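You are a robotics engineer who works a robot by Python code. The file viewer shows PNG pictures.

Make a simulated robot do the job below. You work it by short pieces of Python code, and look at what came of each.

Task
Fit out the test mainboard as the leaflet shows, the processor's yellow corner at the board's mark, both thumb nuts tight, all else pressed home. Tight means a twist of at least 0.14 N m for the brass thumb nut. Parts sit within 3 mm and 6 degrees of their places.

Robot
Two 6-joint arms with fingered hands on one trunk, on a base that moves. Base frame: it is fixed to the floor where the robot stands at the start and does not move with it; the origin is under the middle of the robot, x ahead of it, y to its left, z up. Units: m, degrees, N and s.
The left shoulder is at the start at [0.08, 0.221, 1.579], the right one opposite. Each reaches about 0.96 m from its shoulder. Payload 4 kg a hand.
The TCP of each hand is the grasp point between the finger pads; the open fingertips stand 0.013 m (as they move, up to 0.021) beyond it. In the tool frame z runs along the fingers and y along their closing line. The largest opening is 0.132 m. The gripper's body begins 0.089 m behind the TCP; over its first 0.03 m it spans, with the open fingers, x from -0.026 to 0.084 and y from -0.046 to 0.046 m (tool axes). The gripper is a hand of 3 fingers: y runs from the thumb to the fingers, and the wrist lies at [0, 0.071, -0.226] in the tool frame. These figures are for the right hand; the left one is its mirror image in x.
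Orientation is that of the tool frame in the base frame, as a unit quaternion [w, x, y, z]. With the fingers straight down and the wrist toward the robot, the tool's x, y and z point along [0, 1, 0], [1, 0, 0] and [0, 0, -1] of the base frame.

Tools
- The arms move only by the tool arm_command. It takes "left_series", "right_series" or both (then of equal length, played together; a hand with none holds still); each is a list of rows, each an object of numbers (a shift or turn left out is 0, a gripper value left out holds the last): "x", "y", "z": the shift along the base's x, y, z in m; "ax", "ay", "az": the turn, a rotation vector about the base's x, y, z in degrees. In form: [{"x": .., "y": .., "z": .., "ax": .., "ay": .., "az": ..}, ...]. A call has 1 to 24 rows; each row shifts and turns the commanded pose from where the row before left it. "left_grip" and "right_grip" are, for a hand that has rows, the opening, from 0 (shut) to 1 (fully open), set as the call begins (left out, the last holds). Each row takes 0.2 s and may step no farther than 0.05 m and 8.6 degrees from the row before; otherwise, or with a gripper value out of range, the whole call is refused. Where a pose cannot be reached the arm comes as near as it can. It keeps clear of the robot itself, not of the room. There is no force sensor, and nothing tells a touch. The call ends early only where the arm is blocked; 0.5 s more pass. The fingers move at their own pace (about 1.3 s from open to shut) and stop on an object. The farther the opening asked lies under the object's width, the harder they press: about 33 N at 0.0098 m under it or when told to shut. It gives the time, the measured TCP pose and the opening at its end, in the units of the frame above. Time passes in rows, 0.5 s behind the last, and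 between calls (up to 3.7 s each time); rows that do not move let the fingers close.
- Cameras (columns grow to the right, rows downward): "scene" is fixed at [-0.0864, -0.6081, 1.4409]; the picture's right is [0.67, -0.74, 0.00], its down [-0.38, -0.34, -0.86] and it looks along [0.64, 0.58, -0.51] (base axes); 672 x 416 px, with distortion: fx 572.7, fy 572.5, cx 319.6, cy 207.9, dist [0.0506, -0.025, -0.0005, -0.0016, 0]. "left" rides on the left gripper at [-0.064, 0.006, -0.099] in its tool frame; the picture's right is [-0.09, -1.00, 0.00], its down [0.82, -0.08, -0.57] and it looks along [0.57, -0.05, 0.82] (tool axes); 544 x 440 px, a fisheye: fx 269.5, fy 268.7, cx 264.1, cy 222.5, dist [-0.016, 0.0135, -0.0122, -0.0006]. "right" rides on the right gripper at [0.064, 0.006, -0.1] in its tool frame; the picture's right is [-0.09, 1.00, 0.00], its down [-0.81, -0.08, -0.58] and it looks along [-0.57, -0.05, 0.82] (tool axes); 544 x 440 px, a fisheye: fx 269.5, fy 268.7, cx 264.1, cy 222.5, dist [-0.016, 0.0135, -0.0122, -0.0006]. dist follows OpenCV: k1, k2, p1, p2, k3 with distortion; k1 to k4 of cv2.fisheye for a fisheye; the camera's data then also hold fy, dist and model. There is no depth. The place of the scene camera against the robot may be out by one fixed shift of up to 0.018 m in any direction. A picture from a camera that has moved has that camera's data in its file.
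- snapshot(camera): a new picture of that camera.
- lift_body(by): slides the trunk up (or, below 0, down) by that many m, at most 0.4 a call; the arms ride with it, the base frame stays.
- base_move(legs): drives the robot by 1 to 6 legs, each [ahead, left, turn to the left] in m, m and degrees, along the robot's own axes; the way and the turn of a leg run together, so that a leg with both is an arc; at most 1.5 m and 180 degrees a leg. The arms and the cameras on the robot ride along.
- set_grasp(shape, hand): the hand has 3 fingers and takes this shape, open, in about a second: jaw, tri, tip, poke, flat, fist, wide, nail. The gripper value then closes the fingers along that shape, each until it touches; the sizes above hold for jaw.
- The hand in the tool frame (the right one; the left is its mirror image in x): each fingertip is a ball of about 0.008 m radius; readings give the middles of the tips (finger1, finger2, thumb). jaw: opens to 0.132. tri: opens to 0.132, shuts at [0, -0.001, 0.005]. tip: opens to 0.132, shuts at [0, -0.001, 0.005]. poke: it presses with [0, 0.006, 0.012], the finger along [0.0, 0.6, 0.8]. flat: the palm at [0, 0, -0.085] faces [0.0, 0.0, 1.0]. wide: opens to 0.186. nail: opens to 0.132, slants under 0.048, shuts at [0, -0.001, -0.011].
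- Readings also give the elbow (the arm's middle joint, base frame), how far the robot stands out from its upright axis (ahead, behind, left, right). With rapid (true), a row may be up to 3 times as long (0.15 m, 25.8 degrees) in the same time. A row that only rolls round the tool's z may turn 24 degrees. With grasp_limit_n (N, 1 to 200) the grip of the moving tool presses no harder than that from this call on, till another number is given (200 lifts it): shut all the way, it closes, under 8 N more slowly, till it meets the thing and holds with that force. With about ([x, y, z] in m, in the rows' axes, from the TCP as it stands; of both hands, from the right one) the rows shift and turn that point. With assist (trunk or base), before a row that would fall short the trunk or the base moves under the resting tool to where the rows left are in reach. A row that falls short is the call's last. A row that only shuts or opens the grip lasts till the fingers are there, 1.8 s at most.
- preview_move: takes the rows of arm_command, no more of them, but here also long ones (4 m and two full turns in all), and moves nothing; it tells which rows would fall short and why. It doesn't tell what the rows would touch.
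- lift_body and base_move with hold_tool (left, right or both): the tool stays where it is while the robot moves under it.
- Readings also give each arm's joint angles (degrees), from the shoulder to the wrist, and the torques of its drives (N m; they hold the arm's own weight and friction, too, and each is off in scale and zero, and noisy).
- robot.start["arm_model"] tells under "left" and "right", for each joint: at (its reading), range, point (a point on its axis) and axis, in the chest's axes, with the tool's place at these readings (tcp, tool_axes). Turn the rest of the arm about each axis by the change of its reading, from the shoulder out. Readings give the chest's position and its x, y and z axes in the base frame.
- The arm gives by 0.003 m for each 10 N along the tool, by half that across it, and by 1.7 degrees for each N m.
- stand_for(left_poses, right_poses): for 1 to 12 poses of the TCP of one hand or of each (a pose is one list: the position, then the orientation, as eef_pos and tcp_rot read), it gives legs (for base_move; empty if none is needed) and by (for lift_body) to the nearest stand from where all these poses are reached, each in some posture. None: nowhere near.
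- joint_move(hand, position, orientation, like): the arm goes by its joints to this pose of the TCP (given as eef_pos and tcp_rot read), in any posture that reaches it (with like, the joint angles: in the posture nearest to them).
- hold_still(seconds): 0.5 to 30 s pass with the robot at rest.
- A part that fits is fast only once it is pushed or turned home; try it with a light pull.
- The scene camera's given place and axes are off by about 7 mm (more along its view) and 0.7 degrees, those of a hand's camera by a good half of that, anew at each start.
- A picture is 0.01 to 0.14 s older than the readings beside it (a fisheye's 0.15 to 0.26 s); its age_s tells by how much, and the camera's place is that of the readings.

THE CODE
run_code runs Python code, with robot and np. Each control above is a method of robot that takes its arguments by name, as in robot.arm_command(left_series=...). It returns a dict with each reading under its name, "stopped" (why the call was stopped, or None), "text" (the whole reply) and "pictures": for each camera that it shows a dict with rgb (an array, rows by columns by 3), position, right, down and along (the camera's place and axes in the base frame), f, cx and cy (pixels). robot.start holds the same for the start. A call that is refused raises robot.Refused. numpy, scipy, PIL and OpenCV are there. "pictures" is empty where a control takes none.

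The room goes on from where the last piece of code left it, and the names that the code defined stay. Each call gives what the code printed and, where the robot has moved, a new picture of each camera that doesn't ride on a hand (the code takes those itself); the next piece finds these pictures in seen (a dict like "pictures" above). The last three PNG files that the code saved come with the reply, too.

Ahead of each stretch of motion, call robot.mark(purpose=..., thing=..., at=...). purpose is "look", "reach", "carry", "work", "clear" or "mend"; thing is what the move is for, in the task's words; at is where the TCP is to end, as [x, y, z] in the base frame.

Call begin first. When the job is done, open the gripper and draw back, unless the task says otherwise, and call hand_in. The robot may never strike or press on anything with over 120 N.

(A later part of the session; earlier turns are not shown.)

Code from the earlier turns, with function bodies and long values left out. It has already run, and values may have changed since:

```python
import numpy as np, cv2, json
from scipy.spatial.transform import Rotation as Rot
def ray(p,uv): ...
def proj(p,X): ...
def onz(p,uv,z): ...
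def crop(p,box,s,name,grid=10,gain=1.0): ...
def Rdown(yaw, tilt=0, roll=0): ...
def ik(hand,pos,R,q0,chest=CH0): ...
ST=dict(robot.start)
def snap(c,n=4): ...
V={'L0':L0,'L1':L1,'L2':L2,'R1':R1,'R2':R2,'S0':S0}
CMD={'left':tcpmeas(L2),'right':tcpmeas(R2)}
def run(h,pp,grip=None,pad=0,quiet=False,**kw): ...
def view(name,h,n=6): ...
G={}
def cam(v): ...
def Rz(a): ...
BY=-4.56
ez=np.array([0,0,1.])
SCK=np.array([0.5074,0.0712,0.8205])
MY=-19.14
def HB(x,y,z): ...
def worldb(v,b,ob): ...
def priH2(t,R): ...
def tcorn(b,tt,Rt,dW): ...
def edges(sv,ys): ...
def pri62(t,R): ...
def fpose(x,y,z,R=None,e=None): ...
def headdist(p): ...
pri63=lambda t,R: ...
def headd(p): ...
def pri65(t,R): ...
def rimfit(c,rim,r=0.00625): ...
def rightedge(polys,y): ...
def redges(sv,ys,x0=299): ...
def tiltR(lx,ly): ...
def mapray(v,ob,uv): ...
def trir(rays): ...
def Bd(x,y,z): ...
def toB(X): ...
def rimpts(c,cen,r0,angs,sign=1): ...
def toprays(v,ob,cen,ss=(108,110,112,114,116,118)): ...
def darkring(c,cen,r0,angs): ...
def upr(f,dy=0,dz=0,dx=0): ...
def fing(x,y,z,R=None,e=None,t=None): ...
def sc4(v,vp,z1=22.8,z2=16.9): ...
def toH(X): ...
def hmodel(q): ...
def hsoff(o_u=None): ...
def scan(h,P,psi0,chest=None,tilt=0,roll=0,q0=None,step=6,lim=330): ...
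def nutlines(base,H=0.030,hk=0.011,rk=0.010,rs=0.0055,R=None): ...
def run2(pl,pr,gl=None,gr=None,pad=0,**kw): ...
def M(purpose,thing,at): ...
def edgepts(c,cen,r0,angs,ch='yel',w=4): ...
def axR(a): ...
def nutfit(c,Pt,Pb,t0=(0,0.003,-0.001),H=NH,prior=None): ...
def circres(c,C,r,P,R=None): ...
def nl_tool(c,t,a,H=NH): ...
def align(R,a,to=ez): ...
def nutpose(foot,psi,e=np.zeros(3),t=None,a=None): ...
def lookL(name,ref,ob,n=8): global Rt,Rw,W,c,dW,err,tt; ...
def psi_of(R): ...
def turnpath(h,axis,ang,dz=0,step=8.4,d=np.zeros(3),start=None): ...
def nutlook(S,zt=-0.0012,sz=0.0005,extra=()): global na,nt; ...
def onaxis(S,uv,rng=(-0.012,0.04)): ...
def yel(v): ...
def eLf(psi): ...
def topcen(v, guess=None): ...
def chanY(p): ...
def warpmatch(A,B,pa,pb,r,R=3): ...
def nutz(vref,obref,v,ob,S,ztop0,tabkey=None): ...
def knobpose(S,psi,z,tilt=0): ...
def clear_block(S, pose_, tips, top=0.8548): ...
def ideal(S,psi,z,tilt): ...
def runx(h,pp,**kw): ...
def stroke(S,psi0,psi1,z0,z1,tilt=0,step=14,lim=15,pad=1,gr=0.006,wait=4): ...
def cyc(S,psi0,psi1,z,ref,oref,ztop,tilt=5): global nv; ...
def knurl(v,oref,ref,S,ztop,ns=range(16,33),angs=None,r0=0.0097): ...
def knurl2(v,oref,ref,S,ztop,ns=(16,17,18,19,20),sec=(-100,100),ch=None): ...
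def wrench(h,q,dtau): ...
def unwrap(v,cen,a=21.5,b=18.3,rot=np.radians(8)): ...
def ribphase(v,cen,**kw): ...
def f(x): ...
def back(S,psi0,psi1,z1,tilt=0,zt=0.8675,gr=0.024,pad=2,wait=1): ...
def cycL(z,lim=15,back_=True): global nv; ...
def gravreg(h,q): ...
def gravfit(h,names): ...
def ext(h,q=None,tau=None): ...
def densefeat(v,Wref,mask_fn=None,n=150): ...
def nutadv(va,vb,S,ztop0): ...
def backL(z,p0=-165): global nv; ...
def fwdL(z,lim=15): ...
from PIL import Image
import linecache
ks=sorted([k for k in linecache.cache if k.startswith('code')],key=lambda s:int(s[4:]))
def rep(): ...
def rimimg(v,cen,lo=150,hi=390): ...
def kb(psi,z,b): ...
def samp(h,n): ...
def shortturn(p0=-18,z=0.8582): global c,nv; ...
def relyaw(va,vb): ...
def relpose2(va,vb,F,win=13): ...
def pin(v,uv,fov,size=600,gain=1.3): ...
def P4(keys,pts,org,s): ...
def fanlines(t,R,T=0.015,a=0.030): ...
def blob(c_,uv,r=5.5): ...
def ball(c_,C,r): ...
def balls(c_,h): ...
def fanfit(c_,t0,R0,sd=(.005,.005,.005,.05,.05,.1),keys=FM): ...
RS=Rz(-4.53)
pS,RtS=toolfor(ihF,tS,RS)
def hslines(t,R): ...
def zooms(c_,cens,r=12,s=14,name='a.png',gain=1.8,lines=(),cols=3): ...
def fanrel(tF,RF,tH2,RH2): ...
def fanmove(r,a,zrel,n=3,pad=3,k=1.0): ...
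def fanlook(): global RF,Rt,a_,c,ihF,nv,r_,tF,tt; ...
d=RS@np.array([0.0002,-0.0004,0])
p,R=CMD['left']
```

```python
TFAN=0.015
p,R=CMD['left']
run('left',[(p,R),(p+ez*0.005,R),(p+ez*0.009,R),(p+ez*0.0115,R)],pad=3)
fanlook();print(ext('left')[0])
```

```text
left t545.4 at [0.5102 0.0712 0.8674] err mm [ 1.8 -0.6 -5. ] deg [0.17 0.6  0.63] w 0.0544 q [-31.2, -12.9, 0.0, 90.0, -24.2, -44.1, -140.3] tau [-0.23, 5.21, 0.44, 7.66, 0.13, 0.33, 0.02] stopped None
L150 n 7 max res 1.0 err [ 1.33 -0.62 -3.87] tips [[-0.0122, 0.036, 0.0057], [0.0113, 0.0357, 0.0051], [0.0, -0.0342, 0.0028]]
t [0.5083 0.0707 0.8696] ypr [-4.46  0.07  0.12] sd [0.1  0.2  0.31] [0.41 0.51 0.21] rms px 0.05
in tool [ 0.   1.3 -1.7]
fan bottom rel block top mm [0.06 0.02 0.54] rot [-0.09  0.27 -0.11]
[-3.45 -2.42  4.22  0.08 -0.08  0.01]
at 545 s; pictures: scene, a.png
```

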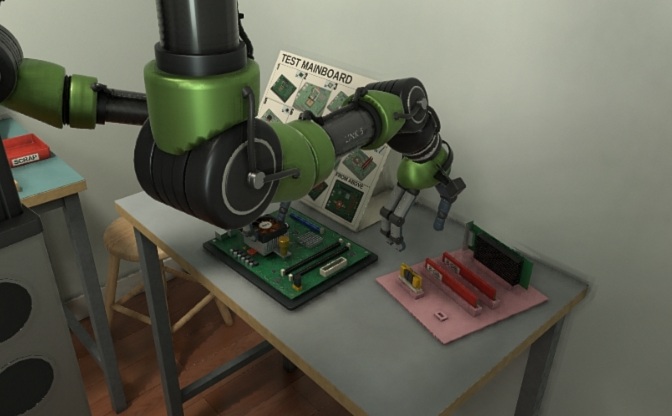

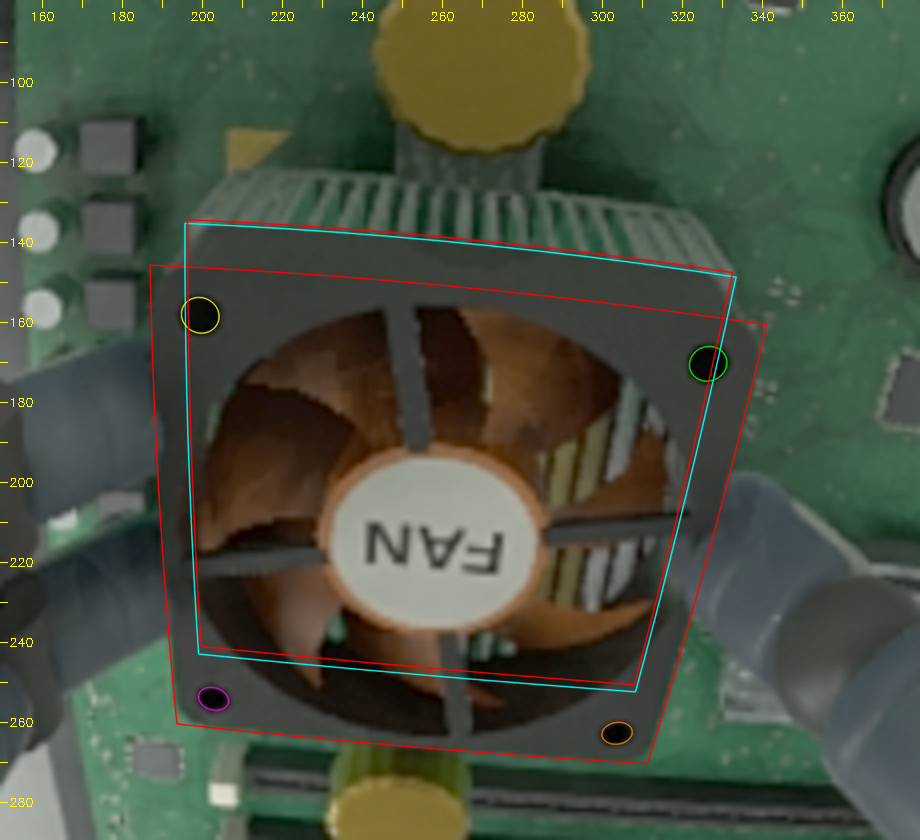

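```python
view('R91','right',20);c=cam('R91');nr=92
crop(c,(0,0,544,440),2,'a.png',grid=20,gain=1.3)
print(c['position'],c['tcp'][0],psi_of(c['tcp'][1]))
V['S63']=snap('scene',20);G['dv_S63']=G['dv_S0']
crop(cam('S63'),(370,210,560,350),6,'b.png',gain=1.5)
for k in V:
    if k[0]=='R':
        cc=cam(k);X=np.array([0.66,-0.25,0.83]);d=X-cc['position'];uv=proj(cc,X[None])[0]
        if d@cc['along']>0 and 20<uv[0]<524 and 20<uv[1]<420: print(k,cc['position'].round(3),'%.3f'%np.linalg.norm(d),uv.round(),int(psi_of(cc['tcp'][1])))
```

```text
[ 0.56415081 -0.2643487   1.03207689] [ 0.58898714 -0.20529541  0.93391414] 164.99919434258797
R1 [ 0.339 -0.229  1.05 ] 0.390 [341. 235.] 69
R2 [ 0.491 -0.23   1.05 ] 0.278 [310. 156.] 69
R3 [ 0.49  -0.23   1.025] 0.259 [314. 173.] 69
R4 [ 0.514 -0.249  0.951] 0.189 [350. 279.] 70
R5 [ 0.512 -0.249  0.928] 0.178 [359. 305.] 70
R6 [ 0.512 -0.25   0.965] 0.200 [347. 266.] 70
R7 [ 0.395 -0.047  0.956] 0.357 [139. 361.] 85
R8 [ 0.394 -0.048  0.946] 0.353 [137. 368.] 85
R9 [ 0.395 -0.047  0.943] 0.352 [136. 370.] 85
R10 [ 0.396 -0.047  0.96 ] 0.358 [139. 358.] 85
R11 [ 0.394 -0.045  0.964] 0.362 [138. 356.] 85
R12 [ 0.395 -0.045  0.953] 0.357 [136. 363.] 85
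R13 [ 0.396 -0.044  0.95 ] 0.356 [135. 365.] 85
R14 [ 0.394 -0.049  0.96 ] 0.358 [141. 359.] 85
R15 [ 0.395 -0.046  0.946] 0.354 [136. 368.] 85
R16 [ 0.395 -0.049  0.962] 0.358 [141. 358.] 85
R17 [ 0.394 -0.047  0.94 ] 0.352 [137. 372.] 85
R18 [ 0.394 -0.049  0.941] 0.351 [137. 372.] 85
R19 [ 0.394 -0.049  0.941] 0.351 [137. 372.] 85
R20 [ 0.396 -0.041  0.935] 0.353 [146. 359.] 85
R21 [ 0.396 -0.041  0.935] 0.353 [146. 359.] 85
R22 [ 0.396 -0.041  0.935] 0.353 [146. 359.] 85
R23 [ 0.396 -0.041  0.935] 0.353 [146. 359.] 85
R24 [ 0.367 -0.041  0.965] 0.384 [164. 351.] 85
R25 [0.44  0.007 0.948] 0.359 [ 70. 222.] 107
R26 [0.44  0.007 0.948] 0.359 [ 70. 222.] 107
R31 [ 0.397 -0.031  0.934] 0.358 [151. 348.] 85
R32 [ 0.396 -0.039  0.931] 0.353 [144. 362.] 85
R33 [ 0.395 -0.04   0.932] 0.353 [145. 361.] 85
R34 [ 0.396 -0.034  0.931] 0.356 [151. 351.] 85
R35 [0.439 0.026 0.95 ] 0.373 [ 91. 297.] 90
R36 [0.439 0.032 0.934] 0.373 [ 82. 305.] 90
R37 [0.44  0.037 0.933] 0.376 [ 79. 304.] 90
R38 [0.439 0.015 0.936] 0.361 [ 65. 332.] 90
R39 [ 0.393 -0.047  0.937] 0.352 [104. 335.] 96
R40 [ 0.393 -0.047  0.934] 0.351 [103. 337.] 96
R41 [ 0.394 -0.048  0.934] 0.350 [102. 337.] 96
R42 [ 0.392 -0.047  0.937] 0.353 [104. 335.] 96
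R43 [ 0.392 -0.047  0.934] 0.352 [103. 337.] 96
R44 [ 0.39  -0.051  0.943] 0.353 [109. 334.] 96
R53 [ 0.437 -0.072  0.948] 0.309 [ 91. 390.] 91
R54 [ 0.436 -0.07   0.94 ] 0.308 [ 88. 397.] 91
R55 [ 0.438 -0.071  0.94 ] 0.306 [ 88. 396.] 91
R56 [ 0.437 -0.071  0.948] 0.309 [ 90. 390.] 91
R89 [ 0.563 -0.265  1.033] 0.226 [155. 126.] 165
R90 [ 0.564 -0.265  1.032] 0.225 [155. 127.] 165
R91 [ 0.564 -0.264  1.032] 0.224 [155. 126.] 164
at 545 s; pictures: a.png, b.png
```

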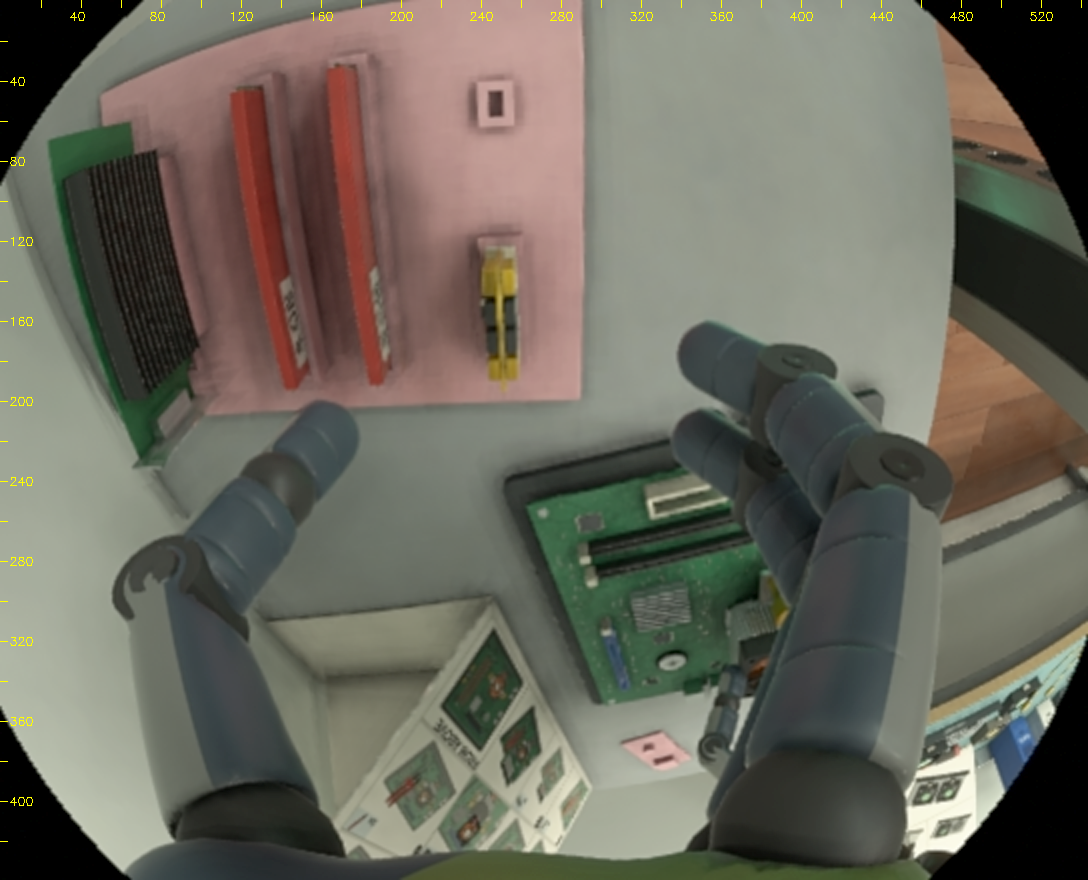

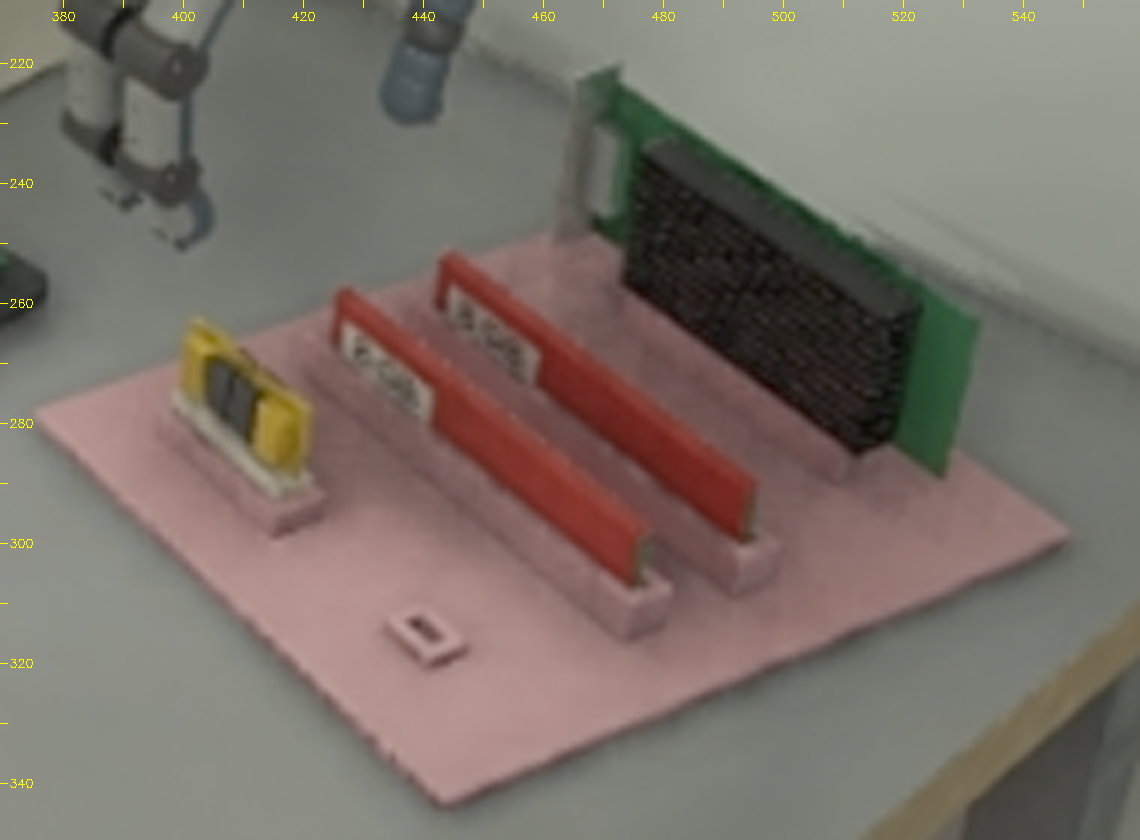

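```python
crop(cam('R91'),(10,15,275,245),5,'a.png',grid=10,gain=1.5)
crop(cam('R3'),(200,60,480,300),4,'b.png',grid=10,gain=1.5)
crop(cam('R6'),(200,130,520,380),4,'c.png',grid=10,gain=1.5)
```

```text
at 545 s; pictures: a.png, b.png, c.png
```

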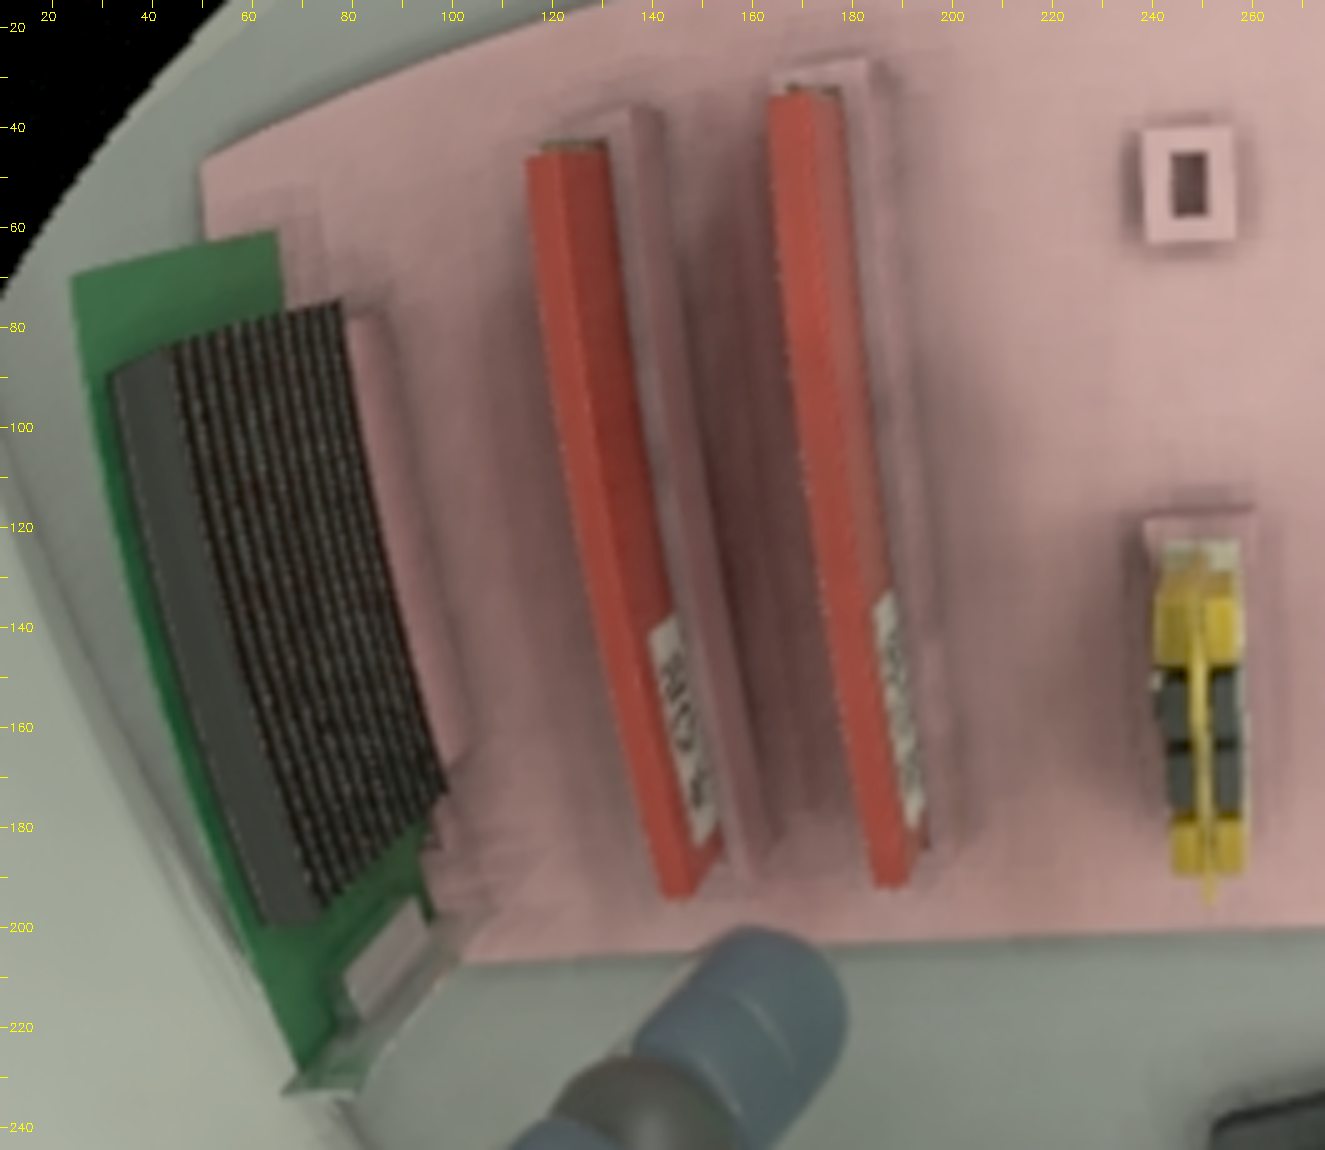

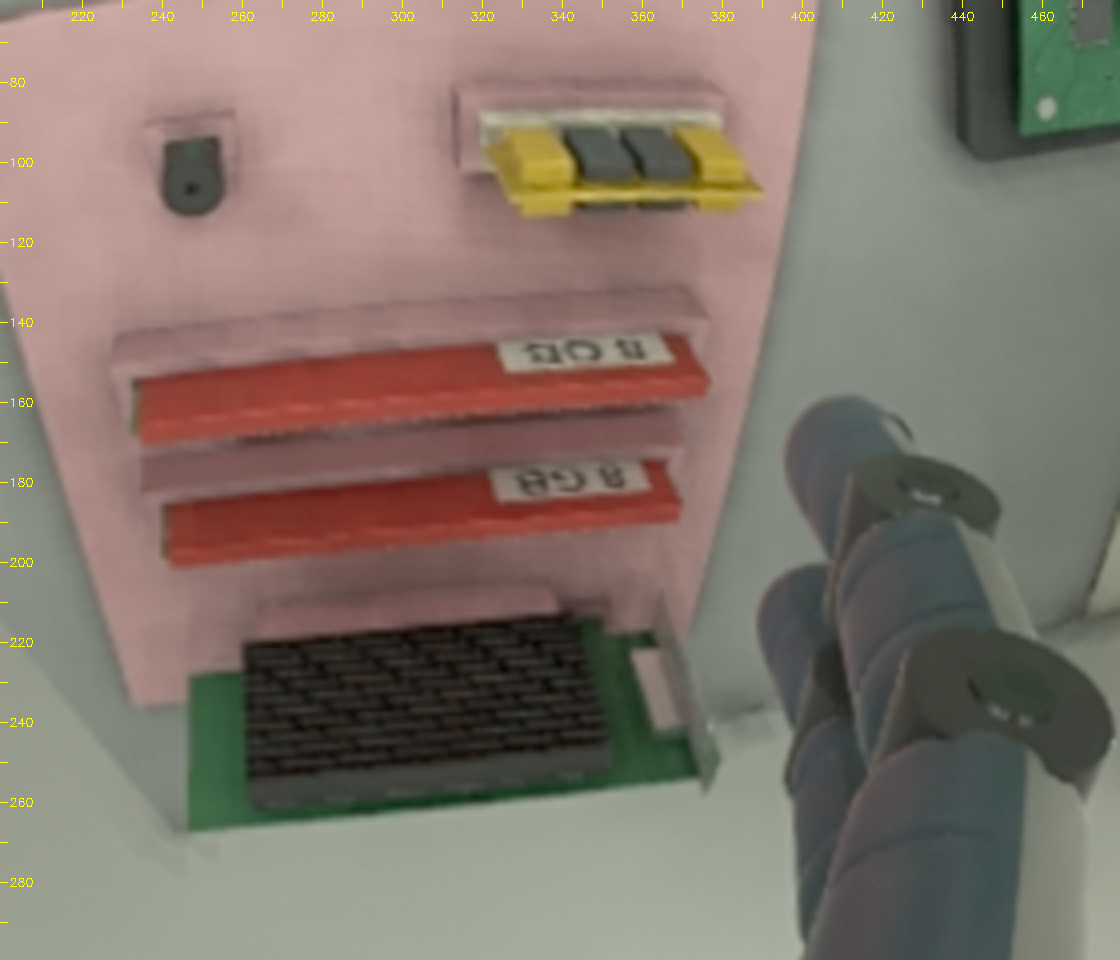

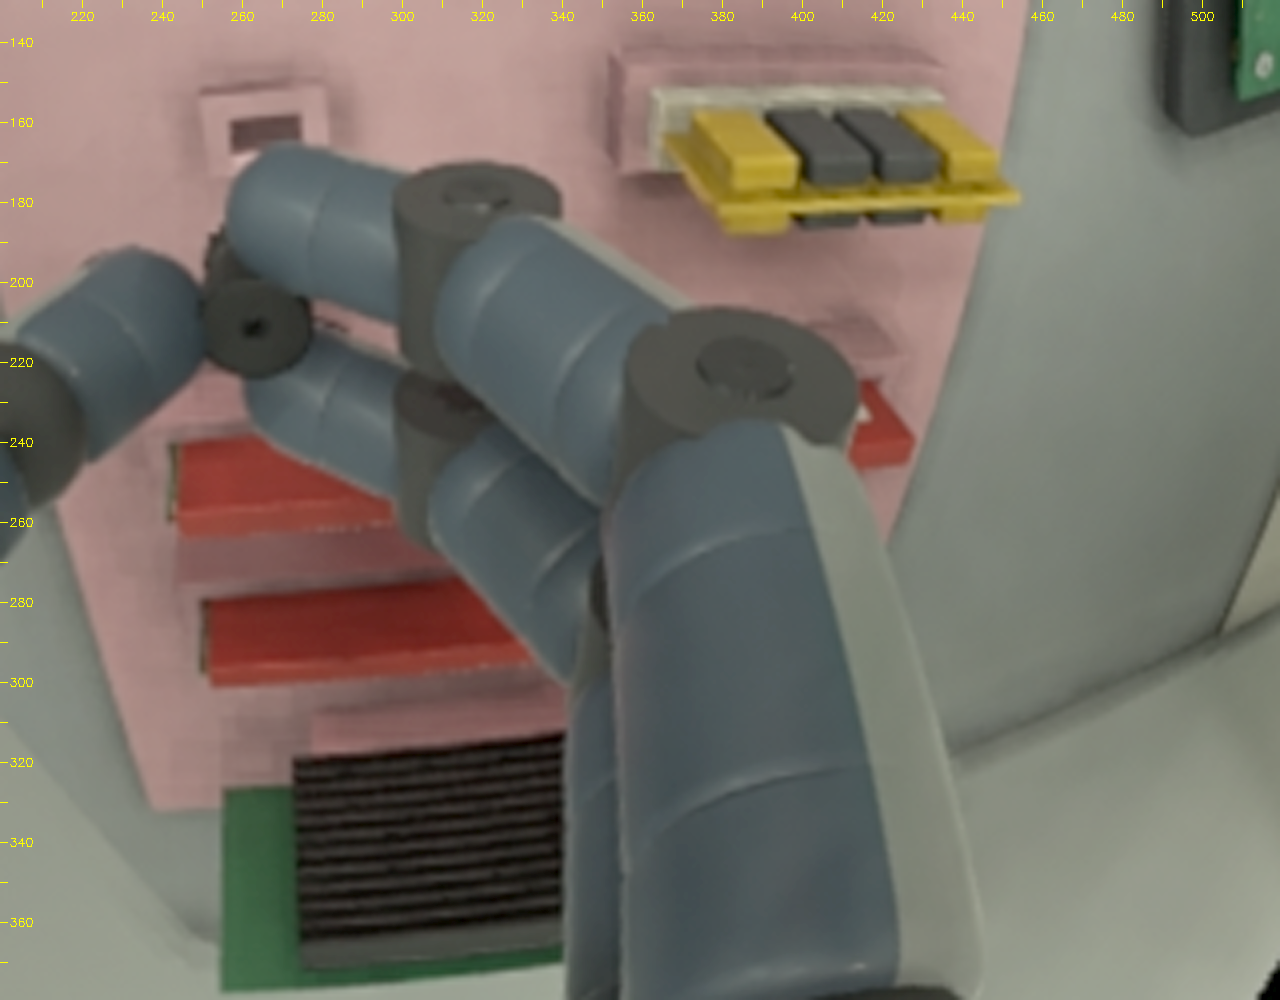

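```python
K=['aRf','aRn','aLf','aLn','bRf','bRn','bLf','bLn','cRt','cRb','cLt','kRp','kRf','kLp','kLf','kRb','kLb','mR','mL']
OB={'R91':P4(K,[(768,97),(803,95),(874,888),(906,886),(526,158),(561,155),(663,898),(695,896),(71,274),(276,231),(298,1070),(109,373),(170,347),(259,925),(316,915),(340,299),(449,790),(1198,598),(1209,905)],(10,15),5),
'R3':P4(K,[(141,445),(139,429),(710,395),(708,380),(172,567),(170,551),(680,518),(680,505),(188,831),(190,675),(703,778),(252,810),(249,778),(608,770),(609,741),(243,646),(572,612),(506,199),(764,190)],(200,60),4),
'S63':P4(K,[(650,528),(636,537),(349,286),(333,293),(757,476),(742,484),(455,251),(439,258),(978,320),(945,477),(615,75),(920,298),(900,311),(662,138),(640,152),(855,455),(622,280),(311,408),(196,318)],(370,210),6)}
RM=Rz(MY);PX={}
for k in K:
    rays=[(cam(v)['position'],ray(cam(v),[OB[v][k]])[0]) for v in OB]
    X,e=trir(rays);X2,e2=trir(rays[:2]);PX[k]=X;print(k,X.round(4),e,'mat',(RM.T@X*1e3).round(1),'| two hand views',(RM.T@X2*1e3).round(1),e2)
```

```text
aRf [ 0.6193 -0.312   0.8381] [0.56, 0.45, 0.5] mat [687.4 -91.7 838.1] | two hand views [687.2 -91.6 837.9] [0.44, 0.44]
aRn [ 0.6152 -0.3102  0.8369] [0.94, 0.57, 0.4] mat [682.9 -91.4 836.9] | two hand views [681.5 -90.8 839.4] [0.56, 0.56]
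aLf [ 0.6616 -0.1892  0.8382] [0.18, 0.75, 0.77] mat [687.   38.2 838.2] | two hand views [687.6  39.2 836.4] [0.18, 0.18]
aLn [ 0.6556 -0.1882  0.8389] [0.38, 0.37, 0.21] mat [681.   37.1 838.9] | two hand views [680.6  36.6 839.9] [0.31, 0.31]
bRf [ 0.6559 -0.324   0.8403] [0.46, 1.09, 1.2] mat [725.9 -91.  840.3] | two hand views [727.2 -91.3 837.5] [0.39, 0.39]
bRn [ 0.6513 -0.3218  0.8392] [1.0, 0.87, 1.24] mat [720.9 -90.5 839.2] | two hand views [720.4 -90.3 838.7] [0.7, 0.7]
bLf [ 0.6996 -0.2027  0.8376] [0.2, 0.86, 1.05] mat [727.4  37.9 837.6] | two hand views [728.3  38.9 835.5] [0.05, 0.05]
bLn [ 0.6925 -0.2016  0.839 ] [0.66, 0.23, 0.48] mat [720.3  36.6 839. ] | two hand views [719.3  36.2 840.1] [0.37, 0.37]
cRt [ 0.7188 -0.3529  0.8739] [0.78, 0.79, 0.95] mat [794.7 -97.7 873.9] | two hand views [794.2 -97.7 873.8] [0.62, 0.62]
cRb [ 0.7198 -0.3529  0.818 ] [1.35, 0.95, 1.72] mat [795.7 -97.4 818. ] | two hand views [793.6 -97.  818.9] [0.76, 0.76]
cLt [ 0.7657 -0.2152  0.8751] [0.88, 0.84, 1.5] mat [794.   47.7 875.1] | two hand views [795.7  48.6 872.9] [0.3, 0.3]
kRp [ 0.7226 -0.3347  0.8705] [0.96, 1.01, 1.27] mat [792.4 -79.3 870.5] | two hand views [791.5 -79.3 870.3] [0.75, 0.75]
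kRf [ 0.714  -0.3317  0.8667] [2.46, 1.49, 3.8] mat [783.3 -79.3 866.7] | two hand views [778.4 -78.8 868.2] [0.46, 0.46]
kLp [ 0.7523 -0.2406  0.8711] [1.55, 0.7, 0.97] mat [789.6  19.3 871.1] | two hand views [797.8  22.1 865.2] [0.13, 0.13]
kLf [ 0.7431 -0.2374  0.868 ] [0.48, 0.98, 0.67] mat [779.8  19.4 868. ] | two hand views [780.7  19.8 866.8] [0.68, 0.68]
kRb [ 0.7104 -0.3305  0.8208] [0.91, 0.55, 0.41] mat [779.5 -79.3 820.8] | two hand views [776.5 -79.  823.8] [0.55, 0.55]
kLb [ 0.7423 -0.2378  0.8212] [1.18, 0.68, 1.5] mat [779.2  18.8 821.2] | two hand views [776.9  18.3 822.7] [0.51, 0.51]
mR [ 0.5907 -0.2195  0.8481] [2.01, 1.08, 1.7] mat [630.  -13.7 848.1] | two hand views [629.2 -13.3 848.5] [1.36, 1.36]
mL [ 0.608  -0.1699  0.8456] [0.57, 0.89, 0.82] mat [630.1  38.9 845.6] | two hand views [630.3  40.2 843.5] [0.44, 0.44]
at 545 s; pictures: none, as the robot has not moved
```

```python
def toolpt(v,uv,x):
    c_=cam(v);t_,R_=c_['tcp'];o=R_.T@(c_['position']-t_);d=R_.T@ray(c_,[uv])[0];return ((o+d*(x-o[0])/d[0])*1e3).round(1)
print('R6',V['R6']['st']['right_fingertips'],toolpt('R6',(319,178),0.0205),toolpt('R6',(385.5,221.5),0.0215),toolpt('R6',(414,226),0.0215),toolpt('R6',(339,180),0.0205),toolpt('R6',(446,370),0.018))
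print('L137',V['L137']['st']['left_fingertips'],[toolpt('L137',uv,x) for uv,x in(((174,181),-0.0205),((111,227),-0.0215),((85,235),-0.0215),((330,233),0.0),((406,270),-0.011),((432,275),-0.011))])
pa=RM@np.array([0.6845,-0.0269,0.836]);pb=RM@np.array([0.7237,-0.0269,0.836]);pm=RM@np.array([0.630,0.0128,0.842]);pc=RM@np.array([0.787,-0.028,0.862])
s1=Bd(39.5,-108.6,30);s2=Bd(39.5,-87.6,30);s3=HB(84.1,-3.4,25);s4=Bd(105,15,55)
print(pa,pb,pm,pc,s1,s2,s3,s4,ST['chest position'])
def marg_at(h,P,R,ch,q0):
    q,m=ik(h,np.array(P),R,np.array(q0,float),np.array(ch));return int(m),q.round().astype(int).tolist()
for dx in(0,0.08,0.14,0.2):
  for dy in(0,):
    ch=np.array(ST['chest position'])+[dx,dy,0];print('dx',dx)
    for nm,P,ps,q0 in(('a',pa,-19.1,[0,0,0,80,0,-100,0]),('b',pb,-19.1,[0,0,0,80,0,-100,0]),('b+',pb+ez*0.03,-19.1,[0,0,0,80,0,-100,0]),('m',pm,-19.1,[0,0,0,80,0,-100,0]),('mid',(pa+s1)/2+ez*0.05,30,[20,0,0,80,0,-100,0]),('s1',s1,85.4,[30,0,0,80,30,-90,60]),('s2',s2,85.4,[30,0,0,80,30,-90,60]),('card',pc,161,[0,10,0,60,20,-30,140]),('cslot',s4,175.4,[30,10,0,60,20,-30,140])):
        print('  ',nm,marg_at('right',P,Rdown(ps),ch,q0))
```

```text
R6 [[0.0123, 0.0087, 0.005], [-0.0112, 0.0091, 0.0049], [-0.0001, -0.011, 0.004]] [ 20.5  25.4 -11.5] [ 21.5  38.6 -42.3] [ 21.5  46.3 -45.5] [ 20.5  32.2 -14.1] [ 18.   38.  -84.8]
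L137 [[-0.0121, 0.0193, 0.006], [0.0115, 0.0182, 0.0063], [0.0002, -0.0205, 0.0044]] [array([-20.5,  33.5, -12.9]), array([-21.5,  43.8, -44.1]), array([-21.5,  50.4, -48.8]), array([  0. , -29.2, -10. ]), array([-11. , -46.9, -43. ]), array([-11. , -57.2, -45.5])]
[ 0.6378411  -0.24984514  0.836     ] [ 0.67487413 -0.26269793  0.836     ] [ 0.59937058 -0.19447042  0.842     ] [ 0.73431426 -0.28449177  0.862     ] [ 0.53814094 -0.04019661  0.8505    ] [ 0.5398105  -0.01926308  0.8505    ] [ 0.54113936 -0.06868294  0.84964281] [0.61326018 0.0778047  0.8755    ] [0.1254, -0.0003, 1.5832]
dx 0
   a (-999, [6, 37, 0, 15, 8, -91, 10])
   b (-999, [7, 41, 0, 11, 8, -91, 10])
   b+ (-999, [7, 42, 0, 11, 8, -93, 10])
   m (11, [0, 21, 0, 45, 13, -104, 18])
   mid (-1, [-14, 15, 0, 62, -11, -116, -18])
   s1 (-141, [-36, 11, 0, 60, -29, -99, 313])
   s2 (-143, [-38, 14, 0, 56, -28, -99, 316])
   card (-33, [5, 19, 0, 51, -17, -32, 205])
   cslot (-72, [-42, 15, 0, 59, -37, -51, 244])
dx 0.08
   a (7, [7, 13, 0, 55, 8, -107, 12])
   b (11, [8, 22, 0, 42, 7, -103, 10])
   b+ (4, [8, 18, 0, 53, 8, -111, 11])
   m (5, [0, 5, 0, 67, 13, -110, 20])
   mid (-5, [-17, 2, 0, 79, -10, -120, -15])
   s1 (-146, [-44, 1, 0, 73, -26, -105, 319])
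   s2 (-148, [-46, 3, 0, 70, -25, -105, 321])
   card (-28, [6, 4, 0, 71, -14, -37, 201])
   cslot (-77, [-49, 5, 0, 72, -38, -58, 249])
dx 0.14
   a (4, [8, 3, 0, 68, 7, -110, 11])
   b (6, [9, 9, 0, 60, 7, -109, 10])
   b+ (0, [9, 7, 0, 69, 7, -115, 10])
   m (4, [0, -5, 0, 77, 13, -111, 20])
   mid (-6, [-20, -7, 0, 89, -8, -121, -12])
   s1 (-153, [-51, -6, 0, 80, -22, -108, 325])
   s2 (-155, [-53, -3, 0, 77, -21, -109, 327])
   card (-26, [7, -5, 0, 82, -12, -38, 199])
   cslot (-82, [-57, 0, 0, 79, -39, -63, 255])
dx 0.2
   a (3, [10, -7, 0, 79, 6, -111, 9])
   b (3, [11, -1, 0, 72, 6, -111, 8])
   b+ (-1, [11, -3, 0, 80, 6, -117, 9])
   m (4, [-1, -14, 0, 86, 13, -110, 20])
   mid (-5, [-24, -15, 0, 96, -4, -121, -7])
   s1 (-162, [-61, -11, 0, 85, -17, -111, 334])
   s2 (-164, [-62, -8, 0, 82, -16, -111, 336])
   card (-24, [9, -14, 0, 90, -11, -37, 196])
   cslot (-89, [-65, -5, 0, 84, -40, -69, 262])
at 545 s; pictures: none, as the robot has not moved
```

```python
print(onz(cam('R91'),[[10,104],[30,150],[88,253]],0.801).round(3),onz(cam('R6'),[[440,317],[505,289],[250,366]],0.801).round(3))
print(onz(cam('S63'),[[590,287],[445,395],[115,203],[530,255]],0.801).round(3))
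r=robot.preview_move(right_series=[dict(x=0.)]);print(r['text'][:600])
print([k for k in ST.keys()])
print({k:ST[k] for k in ST if 'out' in k.lower() or 'base' in k.lower()})
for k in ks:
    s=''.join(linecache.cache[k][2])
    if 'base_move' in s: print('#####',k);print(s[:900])
crop(cam('S63'),(330,50,490,250),5,'a.png',gain=1.5)
crop(cam('S63'),(0,150,480,416),2,'b.png',gain=1.8,grid=20)
```

```text
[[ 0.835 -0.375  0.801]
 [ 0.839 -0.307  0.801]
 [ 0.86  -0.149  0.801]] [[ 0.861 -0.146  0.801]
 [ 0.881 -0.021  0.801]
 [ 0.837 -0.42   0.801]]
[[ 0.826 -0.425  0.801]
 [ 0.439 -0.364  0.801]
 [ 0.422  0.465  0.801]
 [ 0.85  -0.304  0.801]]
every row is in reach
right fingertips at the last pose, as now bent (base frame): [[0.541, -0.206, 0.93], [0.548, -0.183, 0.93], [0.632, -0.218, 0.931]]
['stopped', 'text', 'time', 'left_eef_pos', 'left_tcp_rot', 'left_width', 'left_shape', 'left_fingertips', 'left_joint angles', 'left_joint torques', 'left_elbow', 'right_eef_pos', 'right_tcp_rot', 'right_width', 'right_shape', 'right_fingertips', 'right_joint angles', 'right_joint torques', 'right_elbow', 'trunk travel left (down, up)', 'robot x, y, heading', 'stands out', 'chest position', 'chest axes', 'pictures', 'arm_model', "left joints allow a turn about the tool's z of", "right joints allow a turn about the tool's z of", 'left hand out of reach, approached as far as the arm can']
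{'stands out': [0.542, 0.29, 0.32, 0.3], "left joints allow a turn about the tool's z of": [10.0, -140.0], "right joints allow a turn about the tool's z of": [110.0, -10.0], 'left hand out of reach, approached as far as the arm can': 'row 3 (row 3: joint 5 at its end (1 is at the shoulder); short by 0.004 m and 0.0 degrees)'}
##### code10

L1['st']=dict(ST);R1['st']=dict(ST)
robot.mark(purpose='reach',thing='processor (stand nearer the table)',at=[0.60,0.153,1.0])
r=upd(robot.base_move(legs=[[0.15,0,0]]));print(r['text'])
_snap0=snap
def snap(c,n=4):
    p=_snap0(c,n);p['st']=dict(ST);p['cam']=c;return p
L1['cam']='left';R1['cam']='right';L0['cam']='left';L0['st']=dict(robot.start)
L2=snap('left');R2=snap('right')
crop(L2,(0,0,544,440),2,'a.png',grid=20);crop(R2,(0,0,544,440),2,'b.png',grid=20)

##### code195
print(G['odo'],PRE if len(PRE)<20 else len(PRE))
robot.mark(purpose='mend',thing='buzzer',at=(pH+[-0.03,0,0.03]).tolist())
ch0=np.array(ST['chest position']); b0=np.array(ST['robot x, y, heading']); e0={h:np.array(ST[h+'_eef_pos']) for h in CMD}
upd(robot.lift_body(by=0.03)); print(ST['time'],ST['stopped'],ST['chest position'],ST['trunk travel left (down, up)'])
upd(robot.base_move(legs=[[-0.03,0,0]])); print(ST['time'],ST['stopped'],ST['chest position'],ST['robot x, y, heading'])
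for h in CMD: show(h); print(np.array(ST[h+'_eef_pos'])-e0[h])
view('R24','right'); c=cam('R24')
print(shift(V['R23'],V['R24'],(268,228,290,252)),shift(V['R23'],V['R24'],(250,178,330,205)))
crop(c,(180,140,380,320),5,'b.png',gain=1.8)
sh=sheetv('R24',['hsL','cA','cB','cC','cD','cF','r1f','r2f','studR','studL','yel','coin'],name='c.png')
at 545 s; pictures: scene, a.png, b.png
```

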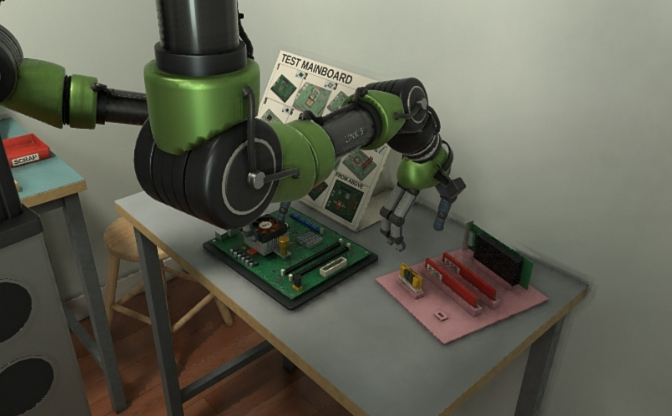

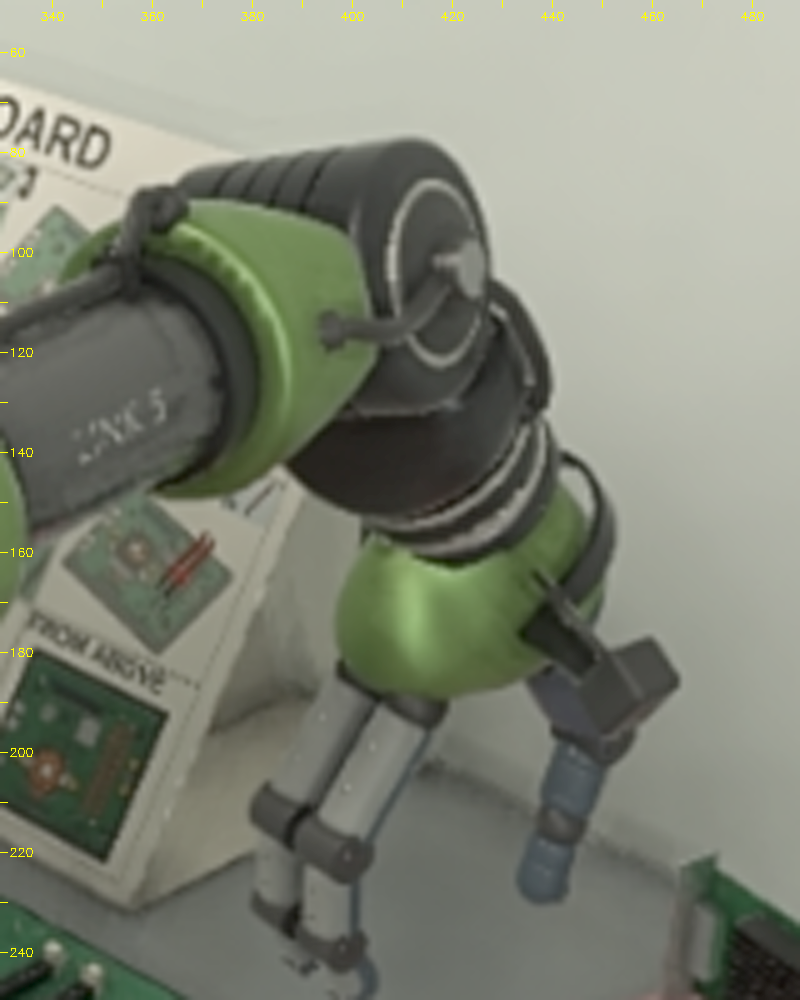

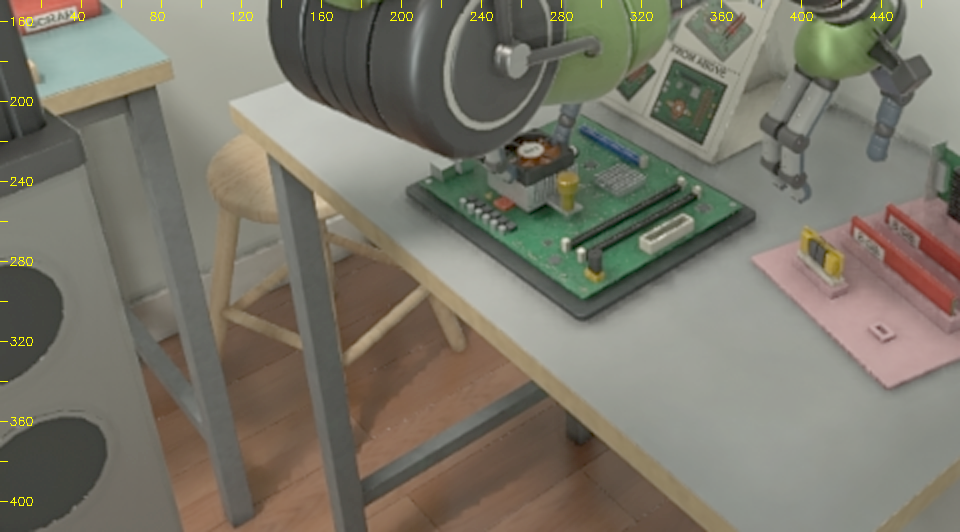

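```python
cs=cam('S63')
for uv in((42,215),(60,300),(88,410)):
    d=ray(cs,[uv])[0];print([(cs['position']+d*(y-cs['position'][1])/d[1]).round(3).tolist() for y in(-0.05,-0.1,-0.15)])
print(onz(cs,[[115,203],[250,310],[365,405]],0.801).round(3))
print(robot.stand_for(right_poses=[list(pb)+list(np.roll(Rot.from_matrix(Rdown(-19.1)).as_quat(),1)),list(s1)+list(np.roll(Rot.from_matrix(Rdown(85.4)).as_quat(),1)),list(s2)+list(np.roll(Rot.from_matrix(Rdown(85.4)).as_quat(),1)),list(pc)+list(np.roll(Rot.from_matrix(Rdown(161)).as_quat(),1))])['text'][:500])
for dx in(0.04,0.05,0.06,0.07,0.08):
    ch=np.array(ST['chest position'])+[dx,0,0];print('dx',dx)
    for nm,P,ps,q0 in(('a',pa,-19.1,[0,0,0,80,0,-100,0]),('a+',pa+ez*0.025,-19.1,[0,0,0,80,0,-100,0]),('b',pb,-19.1,[0,0,0,80,0,-100,0]),('b+',pb+ez*0.025,-19.1,[0,0,0,80,0,-100,0]),('m+',pm+ez*0.025,-19.1,[0,0,0,80,0,-100,0]),('s1+',s1+ez*0.03,85.4,[-30,0,0,80,-30,-90,-50]),('card',pc,161,[0,10,0,60,-20,-30,-150]),('cslot',s4,175.4,[-40,10,0,60,-30,-50,-110])):
        print('  ',nm,marg_at('right',P,Rdown(ps),ch,q0),end=';')
    print()
print(ST['trunk travel left (down, up)'],ST['robot x, y, heading'])
```

```text
[[0.09, -0.05, 1.123], [0.072, -0.1, 1.15], [0.055, -0.15, 1.178]]
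[[0.084, -0.05, 1.013], [0.067, -0.1, 1.051], [0.05, -0.15, 1.088]]
[[0.082, -0.05, 0.836], [0.065, -0.1, 0.889], [0.048, -0.15, 0.942]]
[[ 0.422  0.465  0.801]
 [ 0.377 -0.026  0.801]
 [ 0.349 -0.292  0.801]]
legs: [[0.225, 0.0, 0.0]]
by: 0.0
dx 0.04
   a (12, [7, 22, 0, 41, 8, -103, 12]);   a+ (5, [7, 19, 0, 51, 9, -109, 13]);   b (-999, [7, 39, 0, 11, 7, -89, 9]);   b+ (11, [7, 28, 0, 35, 8, -103, 11]);   m+ (2, [0, 10, 0, 65, 13, -113, 20]);   s1+ (7, [-40, 4, 0, 75, -29, -107, -47]);   card (14, [6, 11, 0, 62, -15, -35, -157]);   cslot (58, [-45, 10, 0, 66, -37, -54, -114]);
dx 0.05
   a (10, [7, 20, 0, 45, 8, -104, 12]);   a+ (4, [7, 17, 0, 54, 9, -110, 13]);   b (19, [8, 32, 0, 24, 7, -96, 10]);   b+ (9, [8, 26, 0, 40, 8, -105, 11]);   m+ (1, [0, 8, 0, 67, 14, -113, 21]);   s1+ (7, [-41, 3, 0, 76, -28, -108, -46]);   card (14, [6, 9, 0, 65, -15, -36, -158]);   cslot (58, [-46, 9, 0, 68, -37, -55, -113]);
dx 0.06
   a (9, [7, 17, 0, 49, 8, -105, 12]);   a+ (3, [7, 15, 0, 57, 8, -111, 13]);   b (15, [8, 28, 0, 32, 7, -99, 10]);   b+ (7, [8, 23, 0, 45, 8, -107, 11]);   m+ (1, [0, 7, 0, 69, 14, -114, 21]);   s1+ (6, [-42, 1, 0, 78, -28, -108, -46]);   card (13, [6, 8, 0, 67, -14, -36, -158]);   cslot (58, [-47, 8, 0, 69, -37, -56, -112]);
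dx 0.07
   a (8, [7, 15, 0, 52, 8, -106, 12]);   a+ (3, [7, 13, 0, 60, 8, -112, 12]);   b (13, [8, 24, 0, 37, 7, -101, 10]);   b+ (6, [8, 21, 0, 48, 8, -108, 11]);   m+ (1, [0, 5, 0, 71, 14, -114, 21]);   s1+ (6, [-43, 0, 0, 79, -27, -109, -45]);   card (13, [6, 6, 0, 69, -14, -37, -159]);   cslot (58, [-48, 7, 0, 71, -38, -57, -112]);
dx 0.08
   a (7, [7, 13, 0, 55, 8, -107, 12]);   a+ (2, [7, 11, 0, 62, 8, -113, 12]);   b (11, [8, 22, 0, 42, 7, -103, 10]);   b+ (5, [8, 18, 0, 52, 7, -110, 11]);   m+ (0, [0, 3, 0, 73, 14, -114, 21]);   s1+ (5, [-44, -1, 0, 80, -27, -110, -44]);   card (12, [6, 4, 0, 71, -14, -37, -159]);   cslot (57, [-49, 5, 0, 72, -38, -58, -111]);
[-0.836, 0.004] [0.1239, -0.0003, -0.5]
at 545 s; pictures: scene
```

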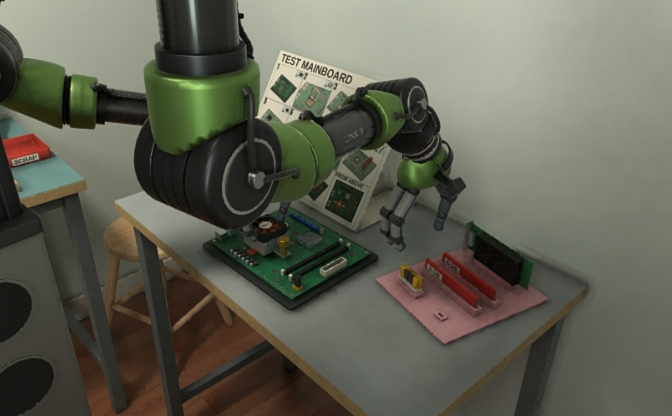

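```python
def bortho(v,xr,yr,z,res=0.15,W_=None,gain=2.2):
    # board frame, mm; right = +x (far), up = +y (left)
    c_=cam(v);xs=np.arange(xr[0],xr[1],res);ys=np.arange(yr[1],yr[0],-res);X,Y=np.meshgrid(xs,ys)
    P=SCK+(np.c_[X.ravel(),Y.ravel(),np.full(X.size,z)]*1e-3)@Rz(BY).T
    if W_ is not None: P=W_(P)
    m=proj(c_,P).reshape(*X.shape,2).astype(np.float32);im=cv2.remap(c_['rgb'],m[...,0],m[...,1],cv2.INTER_CUBIC)
    im=np.ascontiguousarray((255*(im/255.)**(1/gain)).clip(0,255).astype(np.uint8))
    for x in range(int(np.ceil(xr[0]/10))*10,int(xr[1]),10): u=int(round((x-xr[0])/res));cv2.line(im,(u,0),(u,8),(255,255,0),1);cv2.putText(im,str(x),(u-10,20),0,.38,(255,255,0),1)
    for y in range(int(np.ceil(yr[0]/10))*10,int(yr[1]),10): u=int(round((yr[1]-y)/res));cv2.line(im,(0,u),(8,u),(255,255,0),1);cv2.putText(im,str(y),(10,u+4),0,.38,(255,255,0),1)
    cv2.putText(im,v,(60,40),0,.6,(0,255,255),1);return im
best=[]
for k in V:
    if k[0] in 'RL' and 'cam' in V[k]:
        try: cc=cam(k)
        except Exception: continue
        P=np.array([Bd(-32,-98,5),Bd(40,-98,5),Bd(112,-98,5)]);d=P-cc['position'];uv=proj(cc,P)
        if (d@cc['along']>0).all() and (np.linalg.norm(uv-[264,222],axis=1)<255).all() and (uv[:,1]>3).all(): best.append((round(float(np.linalg.norm(d[1])),3),k,toB(cc['position'])[0].round().tolist()))
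print(sorted(best)[:60])
```

```text
[(0.127, 'R28', [-38.0, -107.0, 105.0]), (0.133, 'R29', [-44.0, -104.0, 108.0]), (0.135, 'R30', [-46.0, -104.0, 109.0]), (0.14, 'R27', [-28.0, -111.0, 127.0]), (0.149, 'L43', [-69.0, -68.0, 103.0]), (0.15, 'R57', [2.0, -166.0, 133.0]), (0.151, 'L110', [-29.0, -107.0, 139.0]), (0.152, 'R61', [-13.0, -152.0, 137.0]), (0.156, 'R38', [-64.0, -61.0, 116.0]), (0.157, 'L111', [-39.0, -100.0, 140.0]), (0.157, 'R60', [-14.0, -153.0, 142.0]), (0.158, 'L94', [-39.0, -104.0, 142.0]), (0.158, 'R58', [10.0, -168.0, 144.0]), (0.158, 'R62', [-13.0, -153.0, 143.0]), (0.159, 'R55', [-58.0, -147.0, 120.0]), (0.16, 'R36', [-65.0, -45.0, 113.0]), (0.16, 'R54', [-60.0, -147.0, 120.0]), (0.161, 'R37', [-64.0, -39.0, 112.0]), (0.161, 'R46', [-30.0, -202.0, 106.0]), (0.161, 'R59', [-16.0, -152.0, 146.0]), (0.162, 'R25', [-62.0, -69.0, 128.0]), (0.162, 'R26', [-62.0, -69.0, 128.0]), (0.163, 'R45', [-29.0, -203.0, 110.0]), (0.165, 'L92', [-45.0, -96.0, 146.0]), (0.165, 'R47', [-32.0, -195.0, 118.0]), (0.165, 'R56', [-58.0, -147.0, 128.0]), (0.166, 'R48', [-32.0, -195.0, 118.0]), (0.166, 'R53', [-59.0, -148.0, 128.0]), (0.167, 'L90', [-49.0, -96.0, 146.0]), (0.169, 'R35', [-64.0, -50.0, 129.0]), (0.17, 'R52', [-18.0, -212.0, 116.0]), (0.17, 'R73', [-53.0, -163.0, 132.0]), (0.17, 'R74', [-53.0, -163.0, 132.0]), (0.17, 'R75', [-53.0, -163.0, 132.0]), (0.171, 'L87', [-60.0, -90.0, 144.0]), (0.171, 'R50', [-38.0, -203.0, 116.0]), (0.171, 'R51', [-27.0, -210.0, 115.0]), (0.172, 'R65', [-41.0, -195.0, 121.0]), (0.174, 'L85', [-58.0, -82.0, 149.0]), (0.174, 'L86', [-57.0, -80.0, 148.0]), (0.174, 'R66', [-40.0, -198.0, 122.0]), (0.175, 'R67', [-43.0, -197.0, 122.0]), (0.175, 'R68', [-40.0, -217.0, 106.0]), (0.175, 'R72', [-42.0, -207.0, 116.0]), (0.176, 'R64', [-51.0,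 -190.0, 124.0]), (0.178, 'L89', [10.0, 16.0, 138.0]), (0.178, 'R32', [-102.0, -119.0, 110.0]), (0.178, 'R34', [-103.0, -113.0, 110.0]), (0.179, 'L91', [5.0, 11.0, 143.0]), (0.18, 'R31', [-102.0, -111.0, 114.0]), (0.18, 'R33', [-103.0, -120.0, 112.0]), (0.18, 'R69', [-38.0, -239.0, 85.0]), (0.181, 'R20', [-102.0, -121.0, 115.0]), (0.181, 'R21', [-102.0, -121.0, 115.0]), (0.181, 'R22', [-102.0, -121.0, 115.0]), (0.181, 'R23', [-102.0, -121.0, 115.0]), (0.182, 'L84', [-58.0, -81.0, 158.0]), (0.182, 'R41', [-104.0, -127.0, 114.0]), (0.183, 'L88', [-67.0, -34.0, 139.0]), (0.183, 'R40', [-105.0, -127.0, 114.0])]
at 545 s; pictures: none, as the robot has not moved
```

```python
Image.fromarray(np.vstack([bortho(v,(-45,125),(-120,-76),4.5,0.135) for v in('R85','R27','L84','L89')])).save('a.png')
Image.fromarray(np.vstack([bortho(v,(-45,125),(-120,-76),4.5,0.135) for v in('R57','L110','R25','R88')])).save('b.png')
```

```text
at 545 s; pictures: a.png, b.png
```

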